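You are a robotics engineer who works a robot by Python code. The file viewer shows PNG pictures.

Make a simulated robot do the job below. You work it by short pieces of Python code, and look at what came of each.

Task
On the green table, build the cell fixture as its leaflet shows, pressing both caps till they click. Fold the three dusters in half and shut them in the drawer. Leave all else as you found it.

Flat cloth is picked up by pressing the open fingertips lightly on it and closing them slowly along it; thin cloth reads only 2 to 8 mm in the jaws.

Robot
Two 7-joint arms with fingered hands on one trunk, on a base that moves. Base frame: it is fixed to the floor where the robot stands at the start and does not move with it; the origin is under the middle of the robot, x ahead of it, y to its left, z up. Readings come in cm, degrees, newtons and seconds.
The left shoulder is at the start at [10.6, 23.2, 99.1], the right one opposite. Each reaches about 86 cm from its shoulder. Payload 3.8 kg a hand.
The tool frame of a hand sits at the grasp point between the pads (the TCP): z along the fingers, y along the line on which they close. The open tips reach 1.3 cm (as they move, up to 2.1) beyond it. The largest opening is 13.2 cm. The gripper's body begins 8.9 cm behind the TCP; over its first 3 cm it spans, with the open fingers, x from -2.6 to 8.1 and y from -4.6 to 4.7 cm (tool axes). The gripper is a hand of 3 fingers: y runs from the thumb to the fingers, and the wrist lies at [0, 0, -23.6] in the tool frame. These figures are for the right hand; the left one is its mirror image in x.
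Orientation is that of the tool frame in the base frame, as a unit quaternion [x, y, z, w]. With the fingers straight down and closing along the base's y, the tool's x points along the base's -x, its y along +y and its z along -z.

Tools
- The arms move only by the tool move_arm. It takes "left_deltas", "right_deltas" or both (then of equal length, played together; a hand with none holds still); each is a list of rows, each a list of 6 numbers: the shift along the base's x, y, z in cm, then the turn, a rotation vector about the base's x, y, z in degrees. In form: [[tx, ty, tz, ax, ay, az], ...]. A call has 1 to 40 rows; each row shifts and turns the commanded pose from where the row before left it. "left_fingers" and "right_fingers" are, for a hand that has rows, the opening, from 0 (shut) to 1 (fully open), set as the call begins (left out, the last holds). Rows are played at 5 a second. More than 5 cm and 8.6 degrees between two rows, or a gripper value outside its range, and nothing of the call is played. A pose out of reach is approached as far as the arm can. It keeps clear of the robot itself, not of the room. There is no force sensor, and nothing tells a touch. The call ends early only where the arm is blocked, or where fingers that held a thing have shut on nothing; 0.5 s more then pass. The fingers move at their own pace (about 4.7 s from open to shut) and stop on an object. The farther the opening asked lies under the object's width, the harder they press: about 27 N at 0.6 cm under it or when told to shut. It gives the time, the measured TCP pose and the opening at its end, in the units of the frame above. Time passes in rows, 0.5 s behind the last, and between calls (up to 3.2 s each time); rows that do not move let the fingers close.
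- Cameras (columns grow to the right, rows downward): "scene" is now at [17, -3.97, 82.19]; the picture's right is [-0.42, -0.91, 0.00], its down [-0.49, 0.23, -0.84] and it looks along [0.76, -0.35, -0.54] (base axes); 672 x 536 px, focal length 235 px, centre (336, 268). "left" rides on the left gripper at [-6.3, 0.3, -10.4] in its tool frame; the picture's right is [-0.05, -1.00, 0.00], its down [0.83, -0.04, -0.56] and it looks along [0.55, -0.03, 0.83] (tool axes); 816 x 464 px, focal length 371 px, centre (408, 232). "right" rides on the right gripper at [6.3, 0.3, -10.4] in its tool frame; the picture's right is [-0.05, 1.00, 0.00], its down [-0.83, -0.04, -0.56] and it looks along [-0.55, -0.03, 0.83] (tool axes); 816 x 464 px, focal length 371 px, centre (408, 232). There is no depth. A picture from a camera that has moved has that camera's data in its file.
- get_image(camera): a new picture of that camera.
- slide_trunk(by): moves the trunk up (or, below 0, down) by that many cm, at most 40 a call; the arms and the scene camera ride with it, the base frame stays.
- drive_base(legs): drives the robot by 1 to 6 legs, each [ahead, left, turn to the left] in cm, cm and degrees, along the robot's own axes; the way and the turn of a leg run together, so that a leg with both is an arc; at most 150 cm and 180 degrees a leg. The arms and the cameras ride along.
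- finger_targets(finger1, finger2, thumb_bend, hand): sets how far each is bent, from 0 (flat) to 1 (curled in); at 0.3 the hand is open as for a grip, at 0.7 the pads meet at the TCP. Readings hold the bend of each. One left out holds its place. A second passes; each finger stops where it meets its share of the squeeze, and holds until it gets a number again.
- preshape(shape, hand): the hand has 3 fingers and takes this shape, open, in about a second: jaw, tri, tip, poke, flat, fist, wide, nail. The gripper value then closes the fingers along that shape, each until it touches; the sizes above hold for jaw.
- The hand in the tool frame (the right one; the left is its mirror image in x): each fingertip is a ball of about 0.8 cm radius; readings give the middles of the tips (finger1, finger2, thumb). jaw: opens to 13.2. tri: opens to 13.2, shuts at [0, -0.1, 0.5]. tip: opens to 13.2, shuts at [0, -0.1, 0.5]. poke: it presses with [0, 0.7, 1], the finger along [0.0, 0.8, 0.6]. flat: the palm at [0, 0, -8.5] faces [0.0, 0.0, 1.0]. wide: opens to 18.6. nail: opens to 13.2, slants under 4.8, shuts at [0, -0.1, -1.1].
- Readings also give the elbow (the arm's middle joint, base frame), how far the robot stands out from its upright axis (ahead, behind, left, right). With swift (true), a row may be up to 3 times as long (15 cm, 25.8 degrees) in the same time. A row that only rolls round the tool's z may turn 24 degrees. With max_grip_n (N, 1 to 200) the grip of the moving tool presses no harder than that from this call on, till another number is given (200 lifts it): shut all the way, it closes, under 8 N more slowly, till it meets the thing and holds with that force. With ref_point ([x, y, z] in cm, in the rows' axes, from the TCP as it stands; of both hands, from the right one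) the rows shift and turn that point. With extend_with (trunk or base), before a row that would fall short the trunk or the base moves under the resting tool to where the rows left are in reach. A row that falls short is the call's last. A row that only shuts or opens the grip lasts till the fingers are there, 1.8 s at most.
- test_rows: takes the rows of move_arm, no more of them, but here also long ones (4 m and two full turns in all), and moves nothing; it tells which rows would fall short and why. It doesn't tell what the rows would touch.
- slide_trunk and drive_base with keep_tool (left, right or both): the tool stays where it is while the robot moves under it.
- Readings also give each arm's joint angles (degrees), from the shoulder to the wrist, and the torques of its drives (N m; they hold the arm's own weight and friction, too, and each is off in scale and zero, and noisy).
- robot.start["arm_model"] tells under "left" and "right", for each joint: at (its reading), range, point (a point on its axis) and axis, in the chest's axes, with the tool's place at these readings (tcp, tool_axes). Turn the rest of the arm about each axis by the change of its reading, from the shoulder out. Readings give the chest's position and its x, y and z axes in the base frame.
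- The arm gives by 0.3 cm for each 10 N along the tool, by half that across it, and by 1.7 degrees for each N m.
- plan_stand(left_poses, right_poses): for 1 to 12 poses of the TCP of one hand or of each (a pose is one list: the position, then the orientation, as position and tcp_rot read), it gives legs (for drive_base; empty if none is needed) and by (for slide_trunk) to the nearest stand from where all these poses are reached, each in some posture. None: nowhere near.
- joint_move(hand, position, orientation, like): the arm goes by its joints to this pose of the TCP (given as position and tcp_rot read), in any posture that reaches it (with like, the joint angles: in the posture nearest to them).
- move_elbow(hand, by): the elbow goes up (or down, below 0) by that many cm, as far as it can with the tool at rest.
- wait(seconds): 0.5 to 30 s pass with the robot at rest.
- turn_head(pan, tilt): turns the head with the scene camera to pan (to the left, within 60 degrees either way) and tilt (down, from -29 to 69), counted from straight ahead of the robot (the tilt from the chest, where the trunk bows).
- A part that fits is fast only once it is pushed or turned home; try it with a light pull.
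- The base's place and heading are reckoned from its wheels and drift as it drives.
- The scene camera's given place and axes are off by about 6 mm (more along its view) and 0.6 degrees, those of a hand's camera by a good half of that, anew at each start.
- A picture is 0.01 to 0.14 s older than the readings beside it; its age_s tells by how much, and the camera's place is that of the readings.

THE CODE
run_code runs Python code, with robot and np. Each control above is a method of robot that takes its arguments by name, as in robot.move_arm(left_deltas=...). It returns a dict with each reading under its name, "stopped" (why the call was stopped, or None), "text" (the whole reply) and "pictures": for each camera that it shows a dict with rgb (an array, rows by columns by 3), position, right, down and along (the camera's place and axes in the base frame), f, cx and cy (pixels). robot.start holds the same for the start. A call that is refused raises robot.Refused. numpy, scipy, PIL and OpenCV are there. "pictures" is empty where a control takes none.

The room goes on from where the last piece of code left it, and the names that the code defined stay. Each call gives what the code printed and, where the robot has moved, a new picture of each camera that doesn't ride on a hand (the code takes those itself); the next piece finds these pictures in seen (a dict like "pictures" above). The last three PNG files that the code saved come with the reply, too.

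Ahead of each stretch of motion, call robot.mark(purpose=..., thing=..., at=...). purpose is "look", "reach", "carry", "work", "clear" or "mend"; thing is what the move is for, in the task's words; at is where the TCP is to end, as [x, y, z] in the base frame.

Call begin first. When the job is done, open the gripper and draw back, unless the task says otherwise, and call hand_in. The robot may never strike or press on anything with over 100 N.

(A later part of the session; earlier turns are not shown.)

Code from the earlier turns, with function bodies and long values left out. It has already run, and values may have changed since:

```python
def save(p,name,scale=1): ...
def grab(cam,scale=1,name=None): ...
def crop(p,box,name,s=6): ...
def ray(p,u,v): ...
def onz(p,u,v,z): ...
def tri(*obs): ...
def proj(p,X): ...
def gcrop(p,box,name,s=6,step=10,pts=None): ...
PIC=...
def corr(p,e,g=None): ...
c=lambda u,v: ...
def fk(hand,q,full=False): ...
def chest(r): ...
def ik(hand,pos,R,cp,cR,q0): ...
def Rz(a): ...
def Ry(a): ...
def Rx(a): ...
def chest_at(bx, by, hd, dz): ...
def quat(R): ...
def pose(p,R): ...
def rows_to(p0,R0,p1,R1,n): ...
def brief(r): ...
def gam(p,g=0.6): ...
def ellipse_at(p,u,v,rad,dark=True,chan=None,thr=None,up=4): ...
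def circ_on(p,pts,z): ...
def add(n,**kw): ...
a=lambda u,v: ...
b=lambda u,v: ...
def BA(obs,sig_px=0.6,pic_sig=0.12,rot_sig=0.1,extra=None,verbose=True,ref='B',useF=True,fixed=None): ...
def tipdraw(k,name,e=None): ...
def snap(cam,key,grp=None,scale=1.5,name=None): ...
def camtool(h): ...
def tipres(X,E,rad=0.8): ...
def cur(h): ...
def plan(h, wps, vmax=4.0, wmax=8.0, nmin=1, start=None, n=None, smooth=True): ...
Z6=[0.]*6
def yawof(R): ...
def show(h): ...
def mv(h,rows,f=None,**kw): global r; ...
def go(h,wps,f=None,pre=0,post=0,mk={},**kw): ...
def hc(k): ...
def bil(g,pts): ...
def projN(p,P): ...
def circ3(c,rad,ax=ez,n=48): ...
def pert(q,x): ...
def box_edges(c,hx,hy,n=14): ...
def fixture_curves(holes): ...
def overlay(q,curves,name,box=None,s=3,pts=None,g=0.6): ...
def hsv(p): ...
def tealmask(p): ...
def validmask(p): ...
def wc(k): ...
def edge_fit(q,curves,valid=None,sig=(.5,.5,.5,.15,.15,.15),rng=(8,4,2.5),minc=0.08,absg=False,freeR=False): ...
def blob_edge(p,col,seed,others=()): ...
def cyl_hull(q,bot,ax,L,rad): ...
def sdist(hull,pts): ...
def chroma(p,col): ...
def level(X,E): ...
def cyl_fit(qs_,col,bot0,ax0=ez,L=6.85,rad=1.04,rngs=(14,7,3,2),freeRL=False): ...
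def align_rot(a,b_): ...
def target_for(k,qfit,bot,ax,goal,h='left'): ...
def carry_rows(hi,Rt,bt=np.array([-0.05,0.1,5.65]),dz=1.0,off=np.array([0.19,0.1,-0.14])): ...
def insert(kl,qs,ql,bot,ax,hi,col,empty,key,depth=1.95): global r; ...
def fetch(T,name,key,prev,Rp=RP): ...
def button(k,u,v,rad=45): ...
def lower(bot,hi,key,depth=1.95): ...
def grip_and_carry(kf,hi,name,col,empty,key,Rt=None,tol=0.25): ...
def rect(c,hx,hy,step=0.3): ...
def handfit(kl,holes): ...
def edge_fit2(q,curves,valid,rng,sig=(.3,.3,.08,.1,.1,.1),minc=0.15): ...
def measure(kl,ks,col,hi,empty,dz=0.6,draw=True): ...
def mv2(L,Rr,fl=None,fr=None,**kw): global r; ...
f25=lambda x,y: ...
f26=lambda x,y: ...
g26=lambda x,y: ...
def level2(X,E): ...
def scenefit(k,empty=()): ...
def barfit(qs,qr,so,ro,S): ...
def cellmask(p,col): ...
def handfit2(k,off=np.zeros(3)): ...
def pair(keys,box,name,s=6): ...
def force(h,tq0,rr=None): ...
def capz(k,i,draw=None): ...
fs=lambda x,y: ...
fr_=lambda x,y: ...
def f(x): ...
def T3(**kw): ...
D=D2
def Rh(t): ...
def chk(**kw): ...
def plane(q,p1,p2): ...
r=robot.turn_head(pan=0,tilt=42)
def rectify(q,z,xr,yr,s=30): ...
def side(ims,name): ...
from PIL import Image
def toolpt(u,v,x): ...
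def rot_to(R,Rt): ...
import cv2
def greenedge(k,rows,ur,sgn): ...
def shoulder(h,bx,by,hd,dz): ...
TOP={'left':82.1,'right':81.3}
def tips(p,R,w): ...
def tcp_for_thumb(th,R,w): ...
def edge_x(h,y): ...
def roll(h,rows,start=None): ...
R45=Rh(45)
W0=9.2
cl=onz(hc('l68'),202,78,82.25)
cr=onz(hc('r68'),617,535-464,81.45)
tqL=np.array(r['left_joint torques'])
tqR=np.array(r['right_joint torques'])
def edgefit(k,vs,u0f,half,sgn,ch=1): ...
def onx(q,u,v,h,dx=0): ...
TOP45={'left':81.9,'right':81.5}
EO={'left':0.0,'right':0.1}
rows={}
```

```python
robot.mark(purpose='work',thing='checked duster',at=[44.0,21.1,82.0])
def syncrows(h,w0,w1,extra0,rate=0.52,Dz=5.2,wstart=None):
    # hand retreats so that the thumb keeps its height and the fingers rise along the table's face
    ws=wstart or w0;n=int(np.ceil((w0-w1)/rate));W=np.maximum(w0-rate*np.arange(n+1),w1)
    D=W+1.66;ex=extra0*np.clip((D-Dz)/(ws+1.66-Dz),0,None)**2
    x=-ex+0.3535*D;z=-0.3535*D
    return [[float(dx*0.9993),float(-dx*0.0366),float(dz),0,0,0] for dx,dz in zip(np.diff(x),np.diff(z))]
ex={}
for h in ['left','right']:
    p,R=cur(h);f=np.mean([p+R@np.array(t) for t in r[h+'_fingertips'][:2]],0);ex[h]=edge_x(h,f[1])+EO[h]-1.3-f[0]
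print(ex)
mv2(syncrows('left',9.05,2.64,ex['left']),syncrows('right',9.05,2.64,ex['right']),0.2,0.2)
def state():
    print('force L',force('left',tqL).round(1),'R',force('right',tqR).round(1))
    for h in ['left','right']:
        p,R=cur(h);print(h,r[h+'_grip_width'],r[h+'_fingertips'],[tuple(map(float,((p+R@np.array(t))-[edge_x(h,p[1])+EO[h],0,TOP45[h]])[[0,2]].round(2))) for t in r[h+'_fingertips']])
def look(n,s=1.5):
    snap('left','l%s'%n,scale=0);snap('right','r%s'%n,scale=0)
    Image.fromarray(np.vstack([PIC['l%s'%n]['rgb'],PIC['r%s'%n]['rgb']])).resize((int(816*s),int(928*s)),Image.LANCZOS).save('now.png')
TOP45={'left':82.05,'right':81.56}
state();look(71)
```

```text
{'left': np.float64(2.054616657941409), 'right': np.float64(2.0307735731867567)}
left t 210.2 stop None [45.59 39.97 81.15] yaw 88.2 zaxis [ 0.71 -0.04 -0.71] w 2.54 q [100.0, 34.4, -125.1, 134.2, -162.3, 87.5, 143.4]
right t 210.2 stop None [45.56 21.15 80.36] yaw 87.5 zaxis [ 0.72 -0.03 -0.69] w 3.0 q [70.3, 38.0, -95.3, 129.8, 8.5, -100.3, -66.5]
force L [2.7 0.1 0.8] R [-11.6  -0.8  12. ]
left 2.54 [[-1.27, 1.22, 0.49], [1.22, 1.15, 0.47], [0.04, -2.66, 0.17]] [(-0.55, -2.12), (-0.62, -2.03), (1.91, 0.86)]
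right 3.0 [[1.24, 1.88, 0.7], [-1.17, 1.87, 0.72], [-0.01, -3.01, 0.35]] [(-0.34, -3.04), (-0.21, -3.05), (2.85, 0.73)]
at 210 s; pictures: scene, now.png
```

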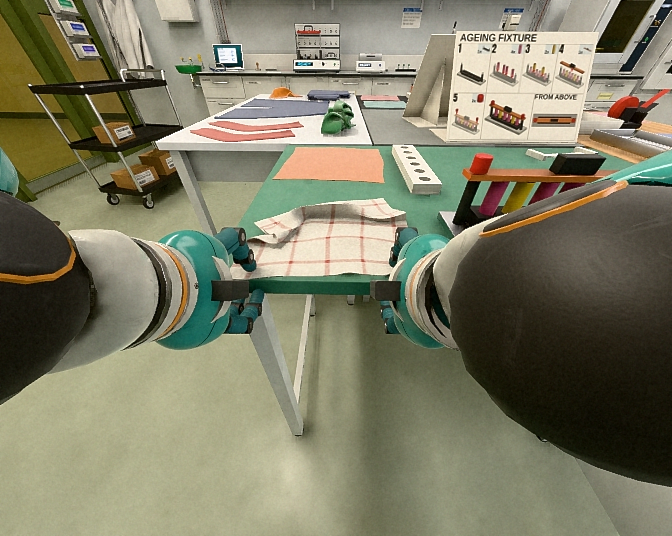

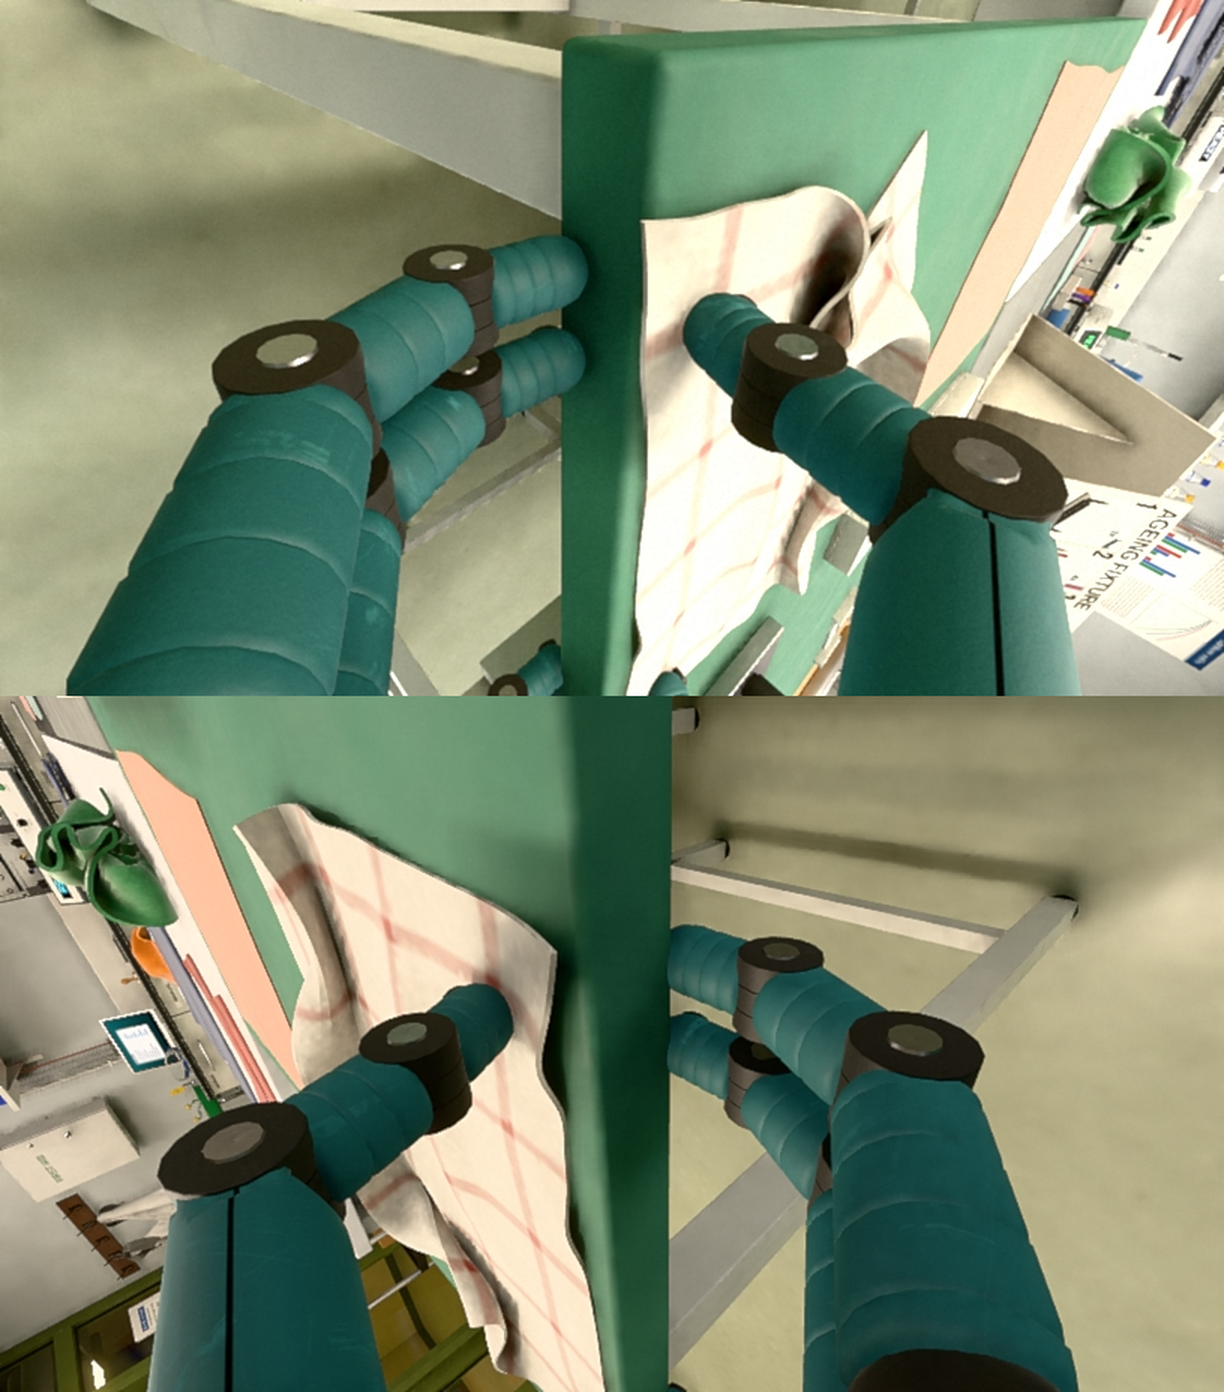

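```python
mv2([[-0.5,0.02,-0.1,0,0,0],[-0.45,0.02,0,0,0,0]],[[-0.5,0.02,-0.1,0,0,0],[-0.45,0.02,0,0,0,0]])
state();look(72)
```

```text
left t 211.1 stop None [44.75 39.92 81.29] yaw 88.3 zaxis [ 0.71 -0.04 -0.7 ] w 2.22 q [100.1, 33.3, -125.7, 135.1, -162.3, 89.1, 144.9]
right t 211.1 stop None [44.17 21.21 80.82] yaw 87.5 zaxis [ 0.72 -0.03 -0.69] w 2.42 q [69.9, 37.5, -95.5, 131.9, 8.4, -102.6, -66.0]
force L [-1.5 -0.7 -4.7] R [-1.5  1.4 -4.5]
left 2.22 [[-1.17, 1.31, 0.47], [1.15, 1.21, 0.49], [0.0, -2.86, 0.49]] [(-1.47, -2.03), (-1.48, -1.95), (1.44, 0.92)]
right 2.42 [[1.17, 0.84, 0.45], [-1.18, 0.91, 0.37], [0.08, -2.57, 0.29]] [(-1.19, -1.66), (-1.19, -1.65), (1.11, 0.91)]
at 211 s; pictures: scene, now.png
```

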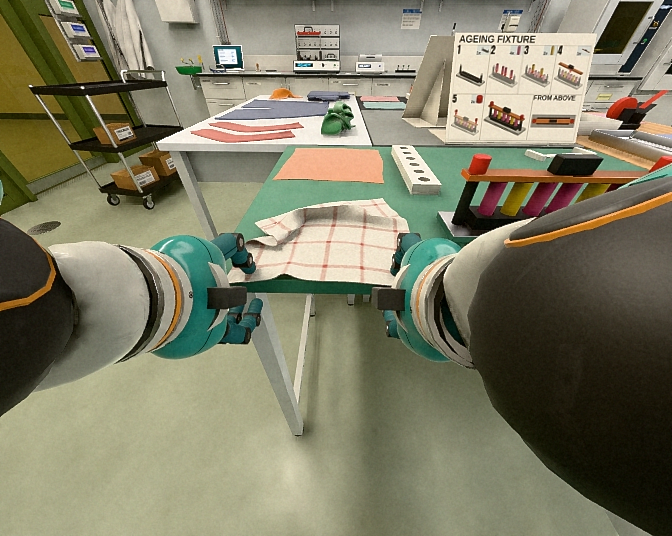

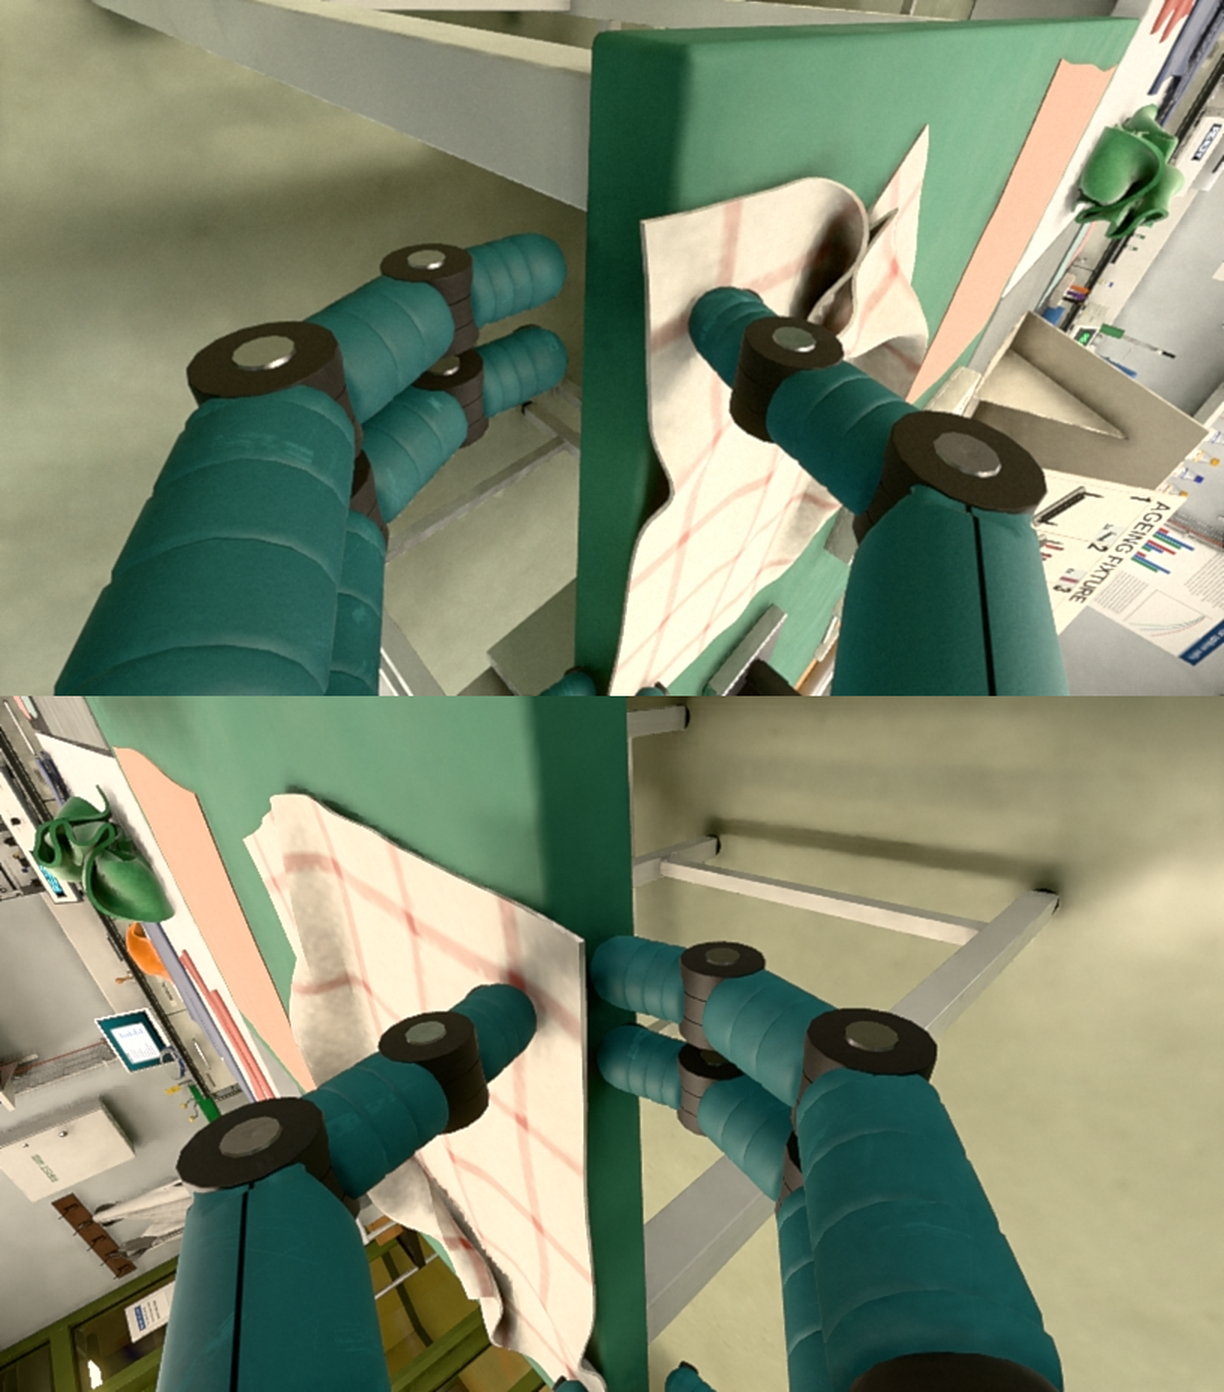

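```python
L=[[-0.4,0.01,0.0,0,0,0],[-0.15,0,0.3,0,0,0],[0,0,0.35,0,0,0],[0,0,0.3,0,0,0],[0,0,0.25,0,0,0],Z6,Z6]
Rw=[[-0.35,0.01,0.0,0,0,0],[-0.15,0,0.25,0,0,0],[0,0,0.3,0,0,0],[0,0,0.25,0,0,0],[0,0,0.2,0,0,0],Z6,Z6]
mv2(L,Rw,0,0)
state();look(73)
```

```text
left t 213.2 stop None [44.05 39.94 82.34] yaw 88.2 zaxis [ 0.71 -0.04 -0.71] w 0.08 q [100.8, 33.9, -124.7, 137.5, -161.2, 90.7, 144.6]
right t 213.2 stop None [43.51 21.28 81.79] yaw 87.7 zaxis [ 0.71 -0.03 -0.7 ] w 0.16 q [70.4, 37.6, -94.5, 134.1, 10.1, -104.5, -66.2]
force L [ 0.8 -1.1 -2.2] R [ 0.4  1.3 -2.1]
left 0.08 [[-1.21, 0.11, 0.57], [1.18, 0.08, 0.62], [0.0, -1.76, 0.38]] [(-1.25, -0.2), (-1.29, -0.19), (-0.12, 1.27)]
right 0.16 [[1.17, -0.06, 0.54], [-1.22, 0.09, 0.53], [0.04, -1.78, 0.44]] [(-1.17, -0.11), (-1.18, -0.21), (0.02, 1.18)]
at 213 s; pictures: scene, now.png
```

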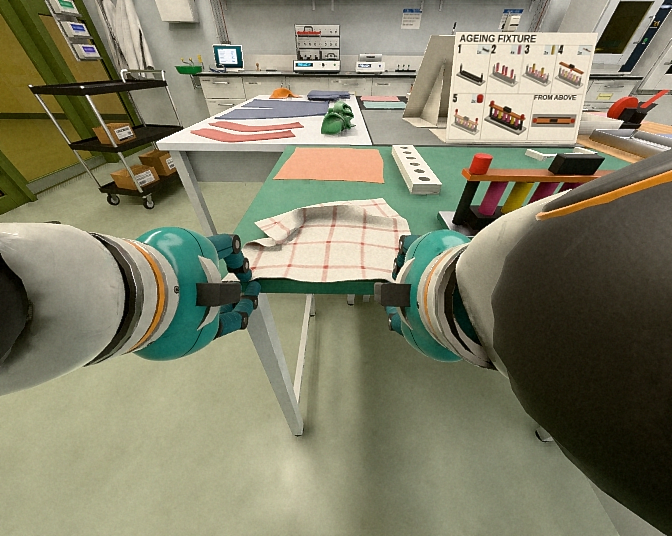

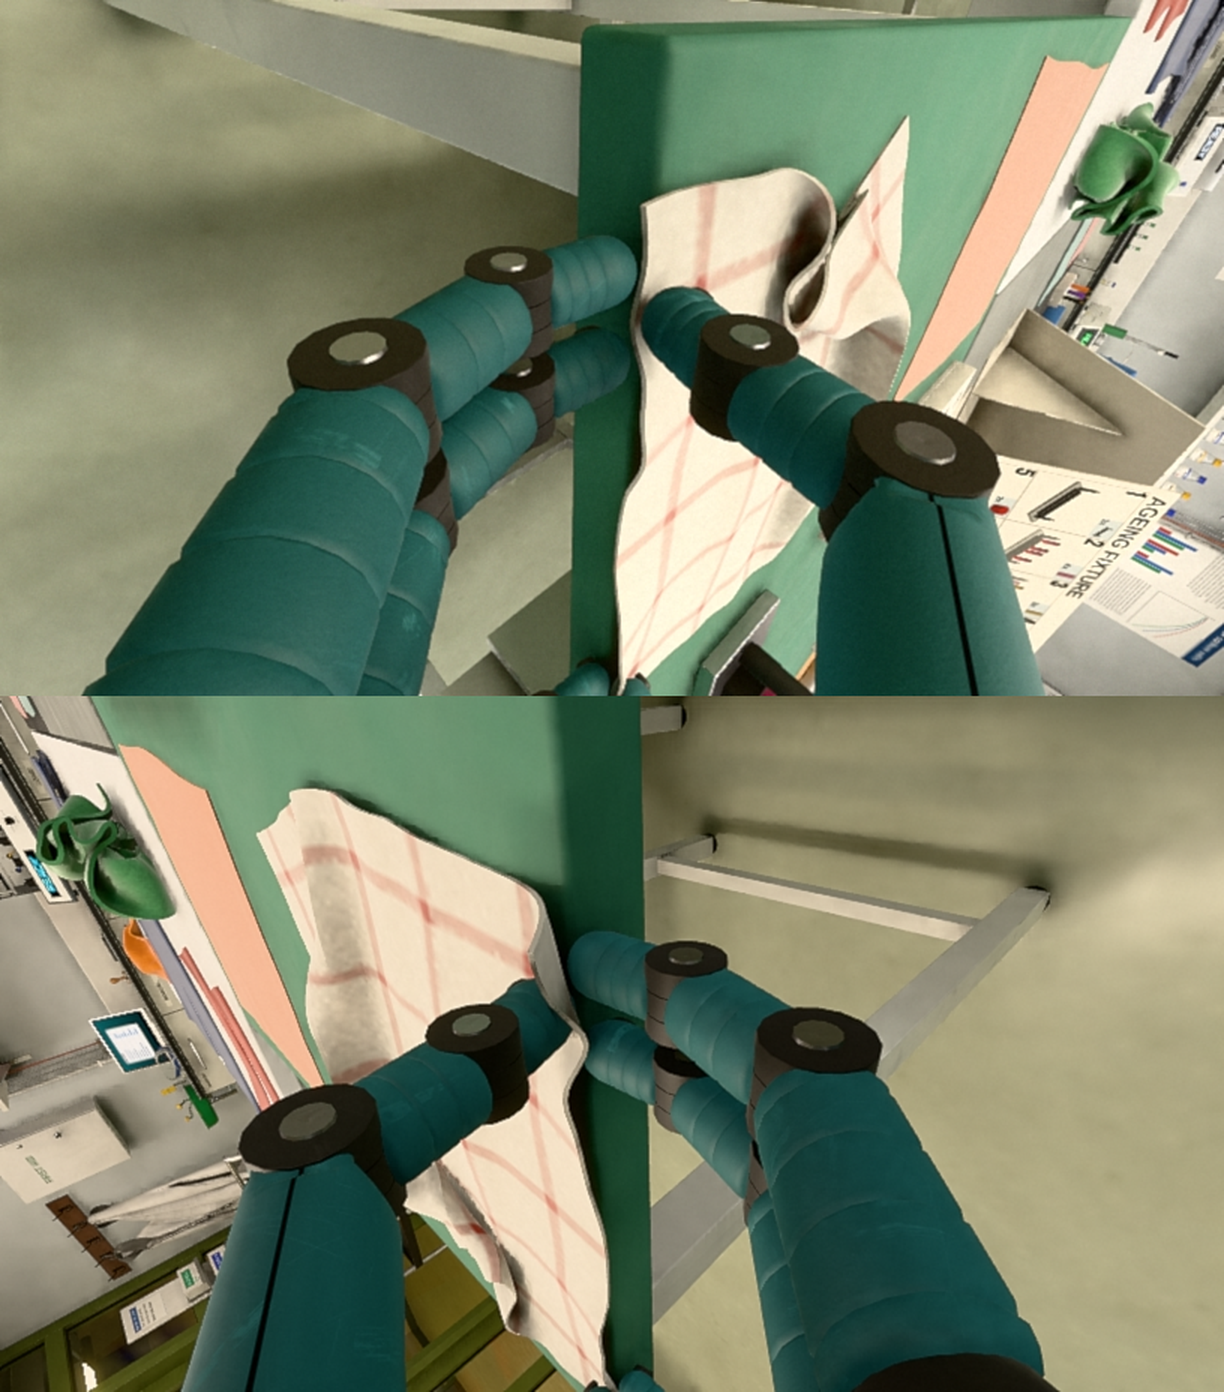

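```python
def both(wl,wr,**kw):
    n=max(len(plan('left',wl,**kw)),len(plan('right',wr,**kw)));kw=dict(kw,n=n)
    return plan('left',wl,**kw),plan('right',wr,**kw)
pl,_=cur('left');pr,_=cur('right')
for t,x,z in [(20,45,104),(20,47,106),(10,45,104),(30,50,104),(15,46,105)]:
    d=np.array([x-43.5,0,z-81.8]);m=np.array([1.5,0,7])
    L,Rw=both([(pl+m,Rh(36)),(pl+d+[0,0.15,0],Rh(t))],[(pr+m,Rh(36)),(pr+d+[0,-0.15,0],Rh(t))],vmax=3)
    print(t,x,z,len(L),robot.test_rows(left_deltas=L,right_deltas=Rw)['text'].split('\n')[0])
```

```text
20 45 104 9 every row is in reach
20 47 106 10 every row is in reach
10 45 104 9 every row is in reach
30 50 104 9 every row is in reach
15 46 105 9 every row is in reach
at 213 s; pictures: scene
```

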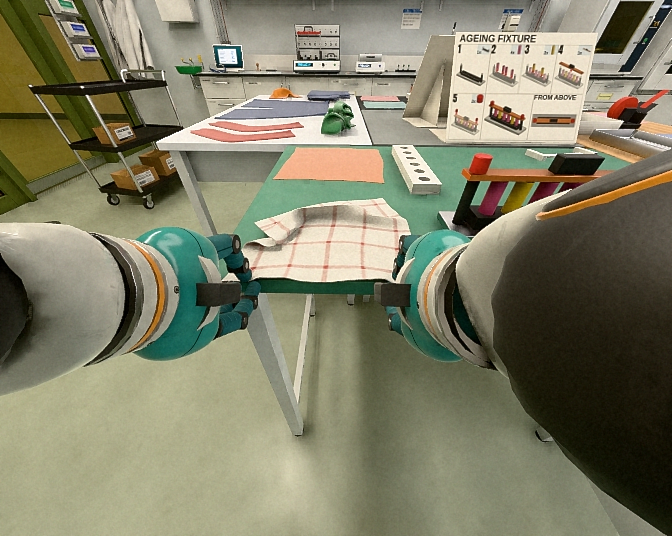

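```python
robot.mark(purpose='carry',thing='checked duster',at=[45.5,21.1,105])
m=np.array([1.2,0,6.5])
L,Rw=both([(pl+m,Rh(37))],[(pr+m,Rh(37))],vmax=1.6)
mv2(L,Rw)
state();look(74)
```

```text
left t 215.2 stop None [45.28 39.92 88.84] yaw 87.9 zaxis [ 0.6  -0.02 -0.8 ] w 0.0 q [113.9, 44.2, -117.5, 141.3, -141.7, 76.6, 134.8]
right t 215.2 stop None [44.68 21.29 88.26] yaw 88.4 zaxis [ 0.6  -0.02 -0.8 ] w 0.0 q [77.1, 42.7, -80.5, 138.5, 32.5, -103.3, -71.5]
force L [ 5.3 -1.9 -5.2] R [ 2.8  0.4 -0.9]
left 0.0 [[-1.19, -0.46, 0.33], [1.18, -0.52, 0.32], [-0.04, -0.46, 0.18]] [(0.21, 6.8), (0.17, 6.84), (0.08, 6.92)]
right 0.0 [[1.2, -0.36, 0.36], [-1.24, -0.21, 0.31], [-0.02, -0.89, 0.28]] [(0.1, 6.64), (0.02, 6.57), (0.51, 7.01)]
at 215 s; pictures: scene, now.png
```

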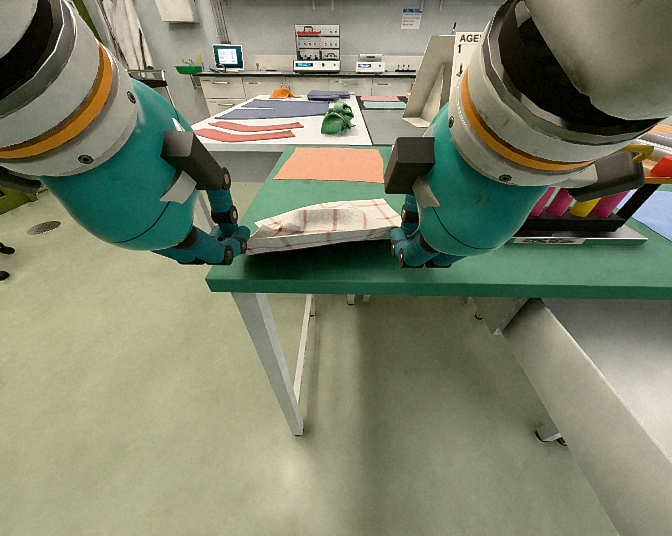

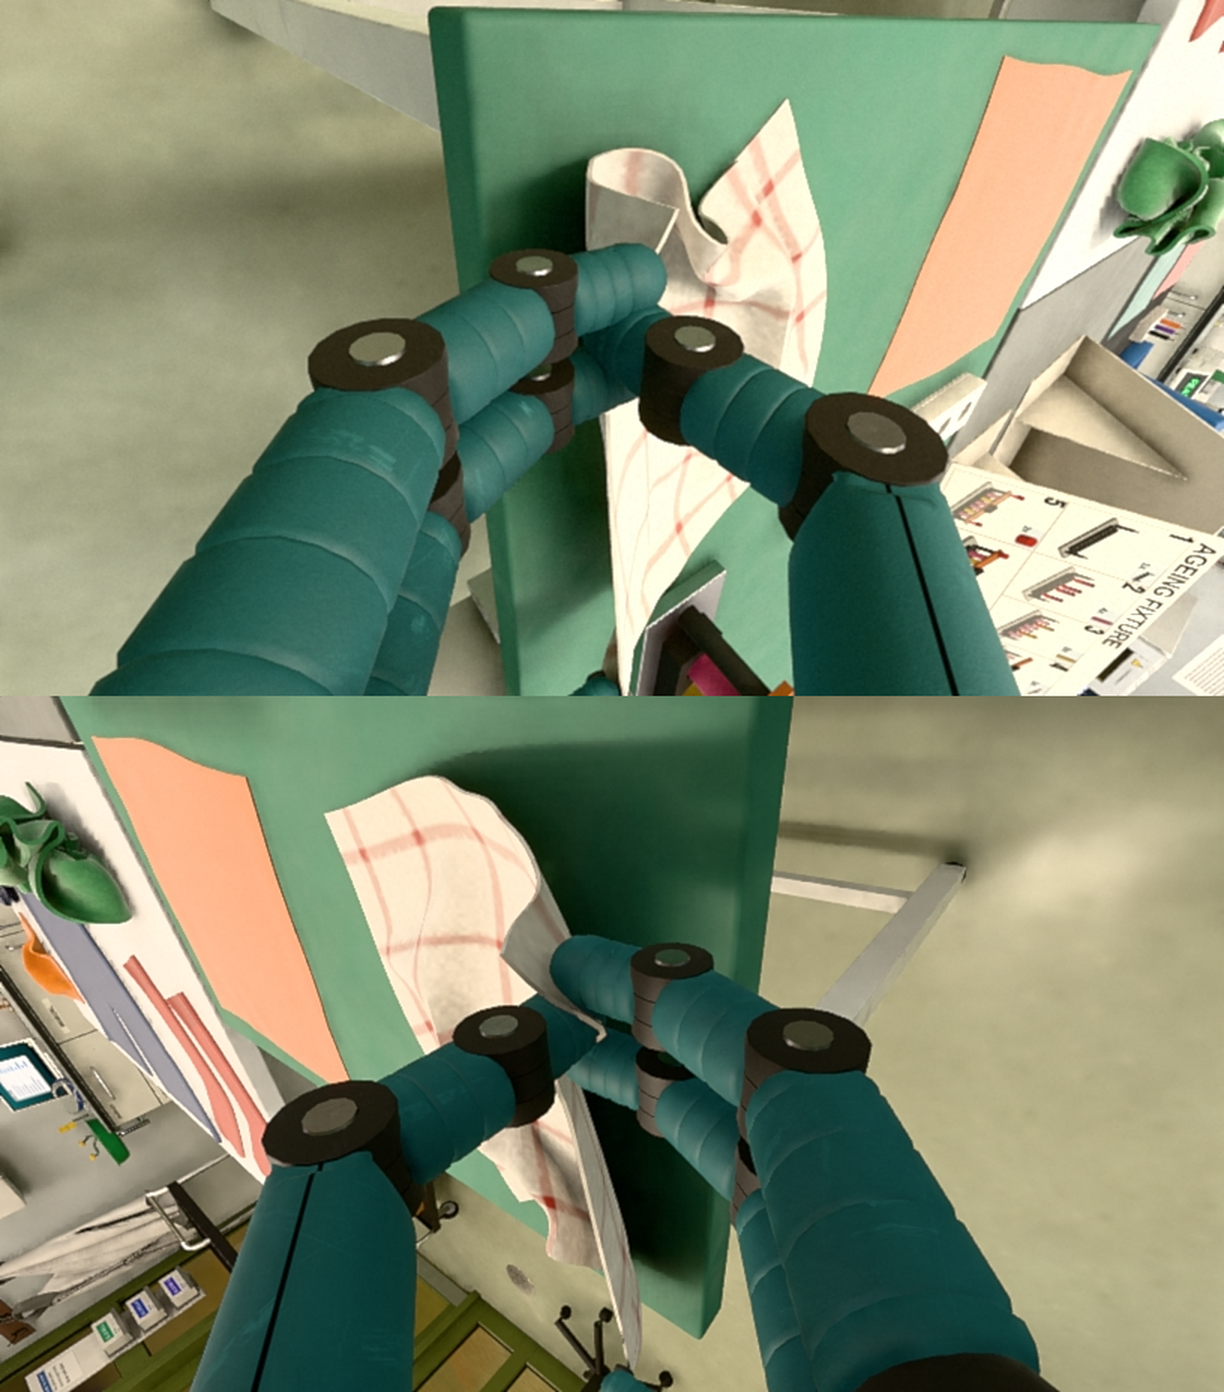

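```python
snap('scene','s74',scale=0)
gcrop(PIC['s74'],(215,190,425,290),'c1.png',6,10)
gcrop(PIC['r74'],(300,130,480,330),'c2.png',6,10)
gcrop(PIC['l74'],(370,80,560,300),'c3.png',5,10)
print(tri((hc('l74'),*a(677,210)),(hc('r74'),*a(633,1368-696))))
print(r['left_joint angles'],r['right_joint angles'])
```

```text
(array([47.42, 41.73, 86.93]), array([0.95, 0.95]))
[113.9, 44.2, -117.5, 141.3, -141.7, 76.6, 134.8] [77.1, 42.7, -80.5, 138.5, 32.5, -103.3, -71.5]
at 215 s; pictures: c1.png, c2.png, c3.png
```

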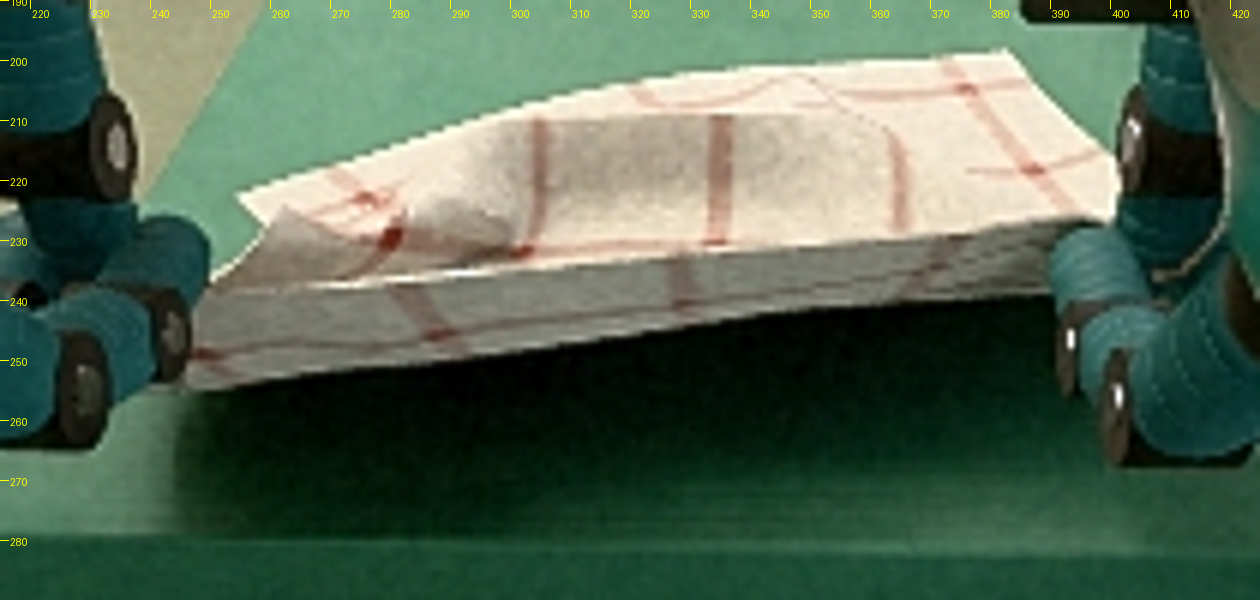

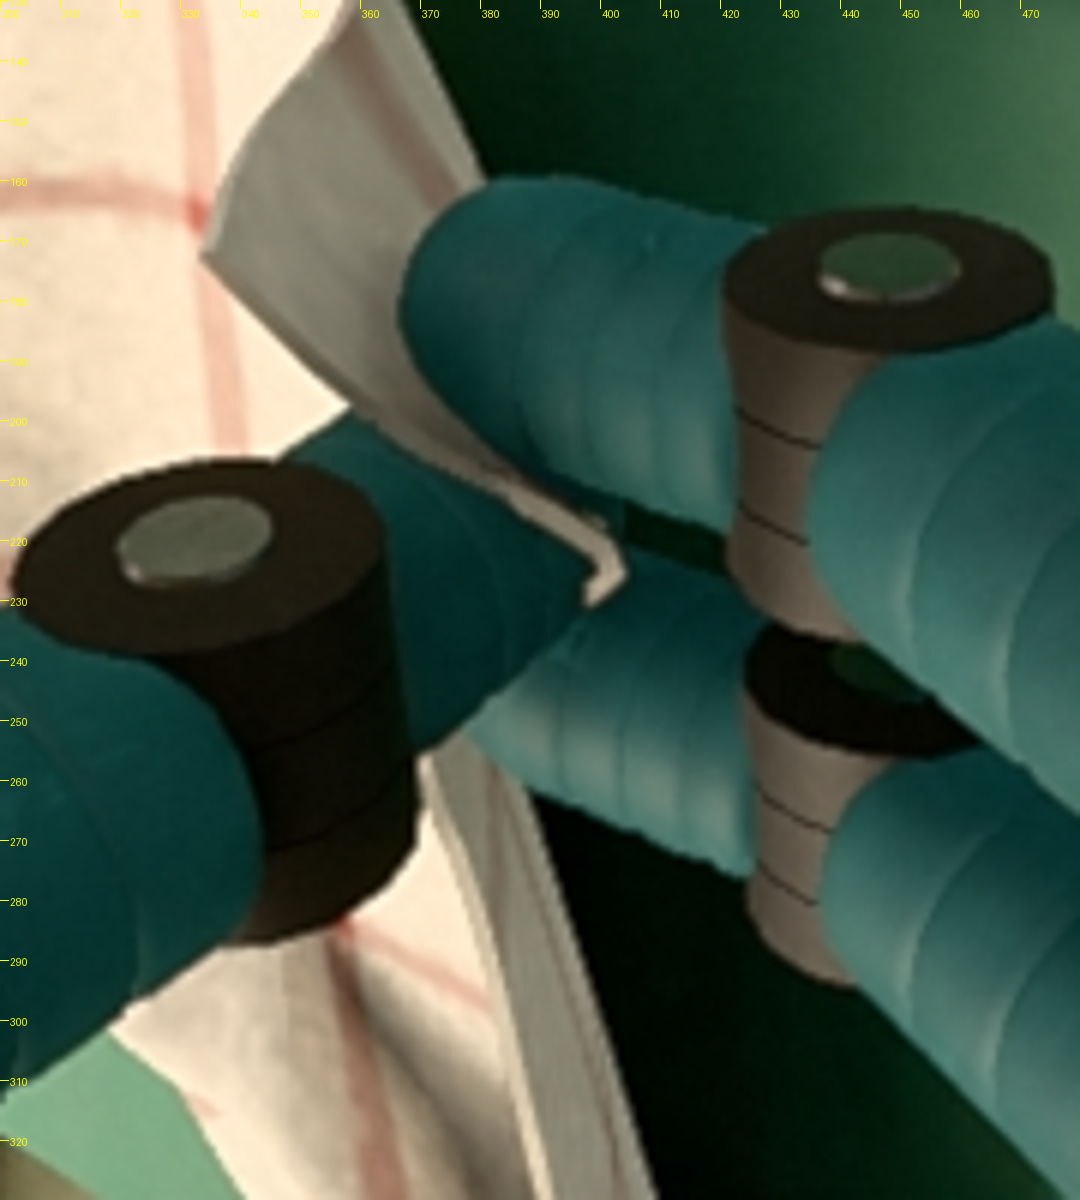

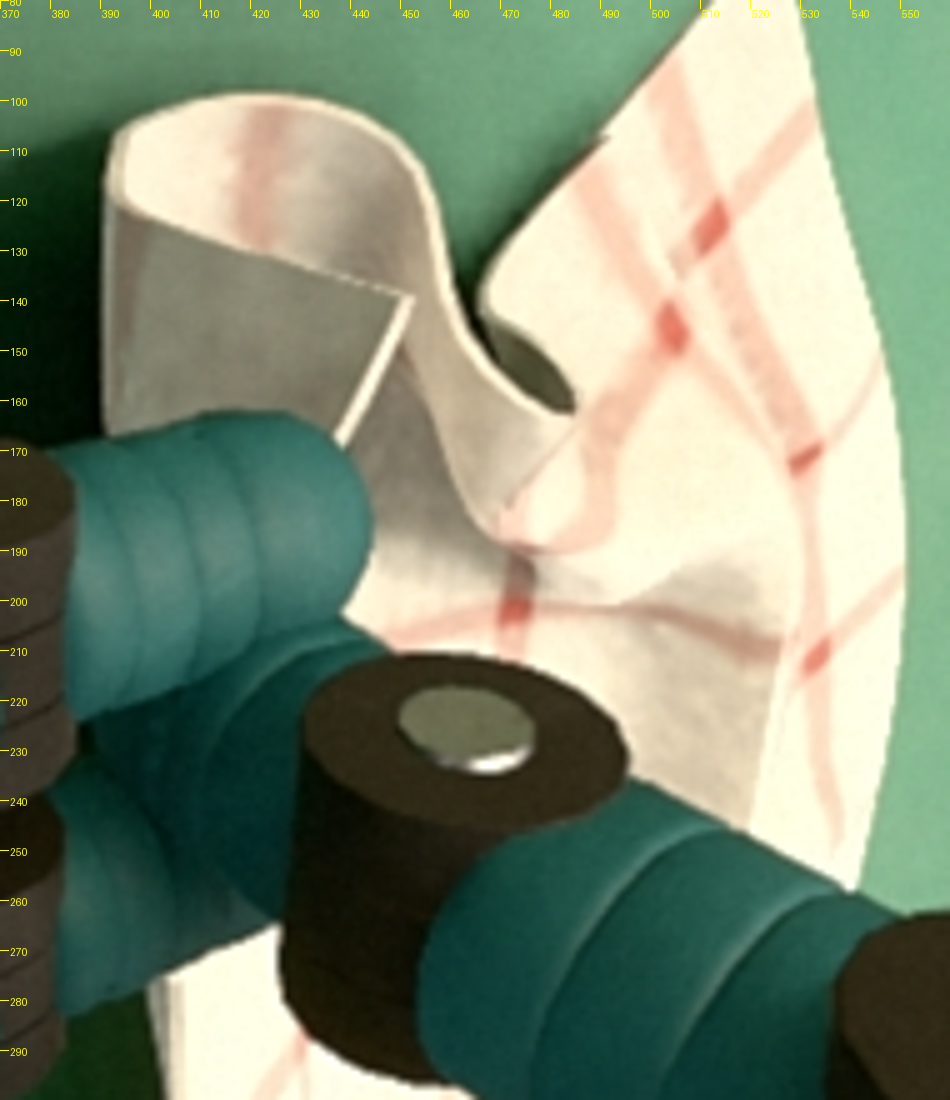

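```python
S=wc('s74');Lq=wc('l74');Rq=wc('r74');print(D['armoff'])
o,d1=ray(S,249,239);_,d2=ray(S,282,237.2);n=np.cross(d1,d2)
def hit(q,u,v,o,n):
    oo,d=ray(q,u,v);return oo+d*((o-oo)@n)/(d@n)
for u,v in [(452,139),(438,168),(404,275)]: print('L',hit(Lq,u,v,o,n).round(2))
print('R',hit(Rq,422,448,o,n).round(2))
print(tri((Lq,452,139),(Rq,422,448)))
gcrop(PIC['r74'],(360,240,460,464),'c2.png',5,10)
gcrop(PIC['l74'],(380,250,500,464),'c3.png',5,10)
print(Lq['position'],cur('left')[0],np.array(Lq['position'])-np.array(hc('l74')['position']),np.array(Rq['position'])-np.array(hc('r74')['position']))
```

```text
{'left': array([ 0.22,  0.01, -0.14]), 'right': array([-0.08,  0.14,  0.23]), 'scene': array([0., 0., 0.])}
L [52.02 39.85 83.61]
L [49.93 39.37 85.05]
L [46.07 36.85 87.78]
R [44.82 36.3  88.65]
(array([47.36, 41.94, 87.13]), array([0.94, 0.94]))
[39.51 46.48 96.67] [45.28 39.92 88.84] [ 0.22  0.01 -0.14] [-0.08  0.14  0.23]
at 215 s; pictures: c2.png, c3.png
```

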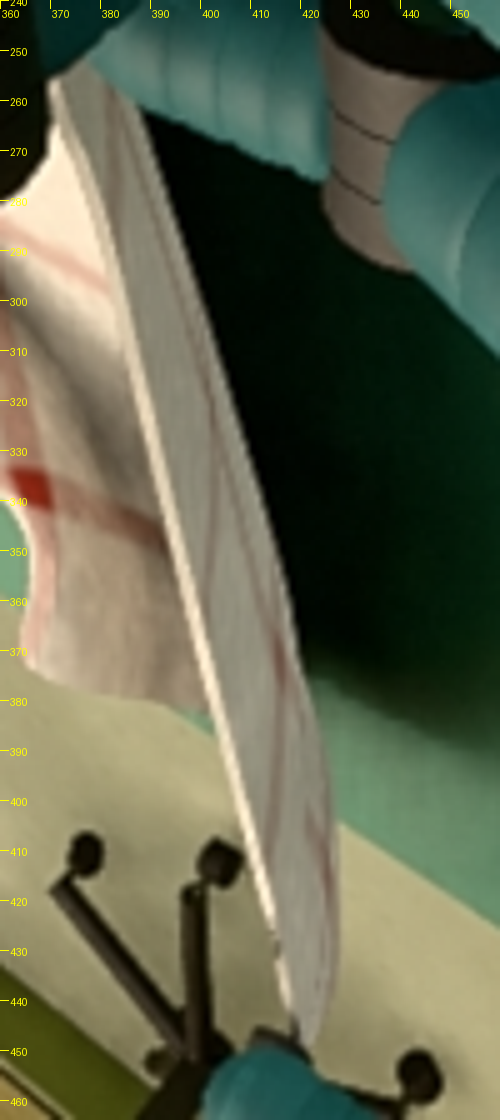

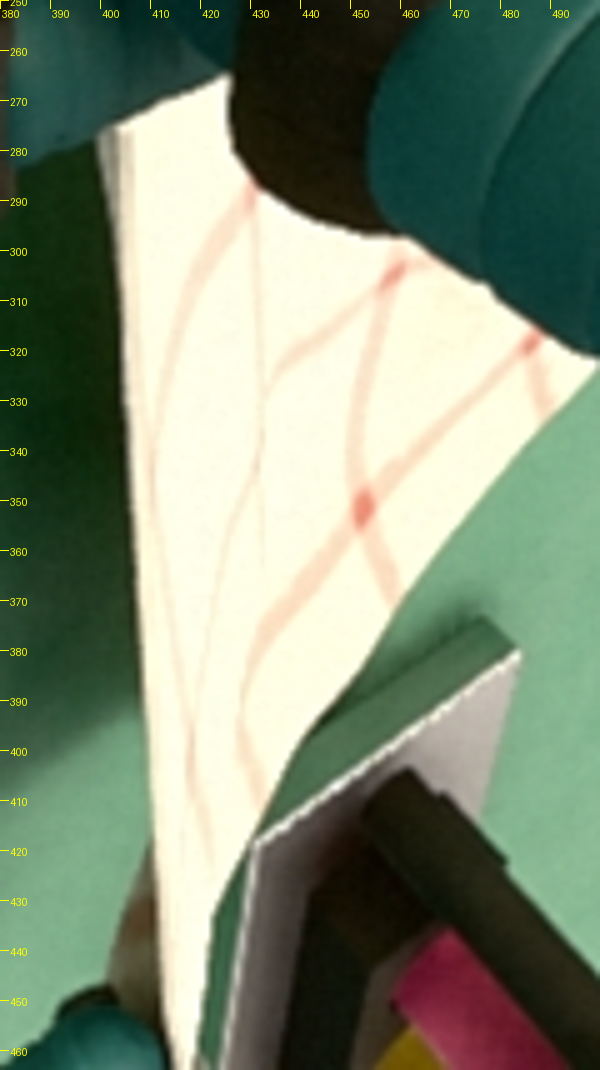

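```python
robot.mark(purpose='mend',thing='checked duster',at=[46.8,39.9,86.8])
mv('left',[Z6]*6,0.3)
state();look(75)
```

```text
left t 217.4 stop None [45.28 39.95 88.81] yaw 87.9 zaxis [ 0.6  -0.02 -0.8 ] w 3.94 q [113.9, 44.2, -117.5, 141.3, -141.8, 76.7, 134.9]
force L [ 4.5 -2.  -4.5] R [ 3.2  1.2 -1.7]
left 3.94 [[-1.11, 2.71, 0.57], [1.18, 2.74, 0.47], [-0.04, -2.92, 0.37]] [(-2.19, 4.69), (-2.35, 4.74), (2.16, 8.21)]
right 0.0 [[1.2, -0.36, 0.36], [-1.24, -0.21, 0.31], [-0.02, -0.89, 0.28]] [(0.1, 6.63), (0.02, 6.58), (0.51, 7.02)]
at 217 s; pictures: scene, now.png
```

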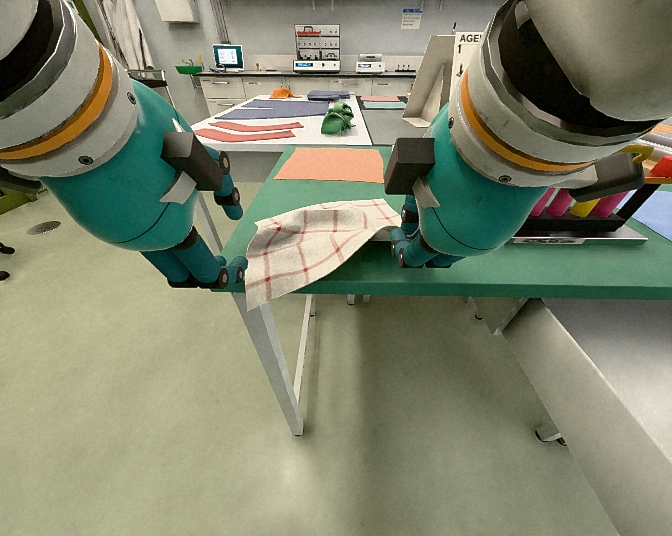

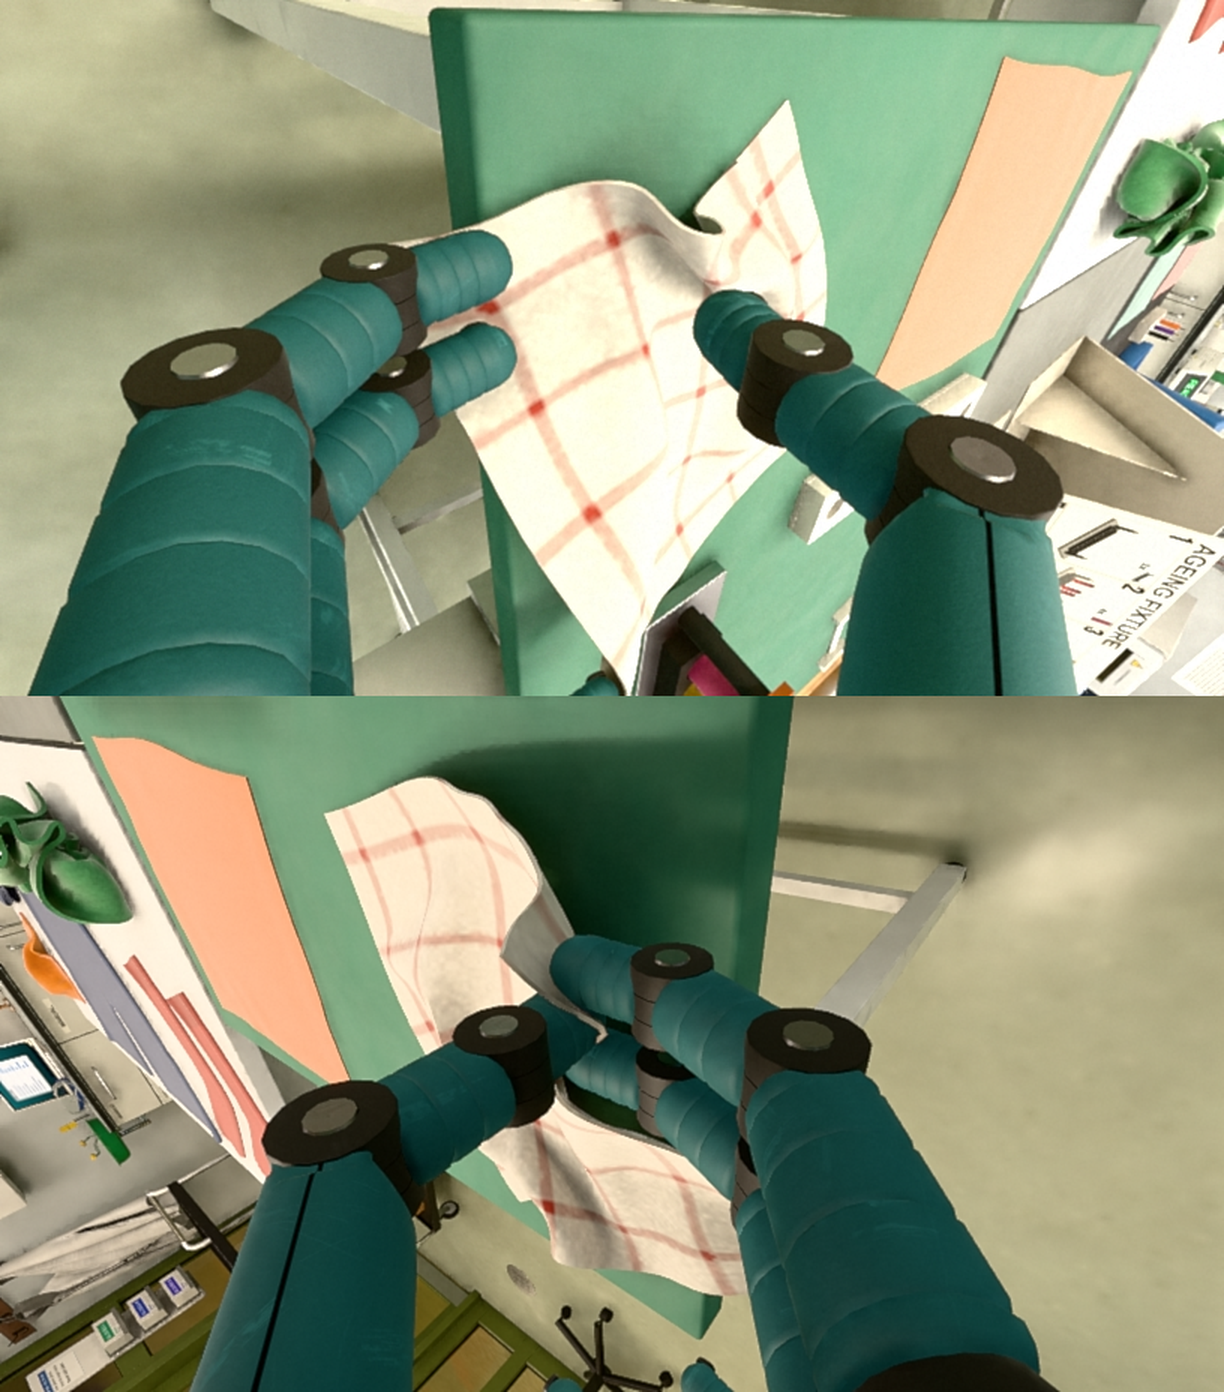

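```python
snap('scene','s75',scale=0)
gcrop(PIC['s75'],(215,190,425,320),'c1.png',6,10)
gcrop(PIC['l75'],(230,100,470,400),'c3.png',4,10)
```

```text
at 217 s; pictures: c1.png, c3.png
```

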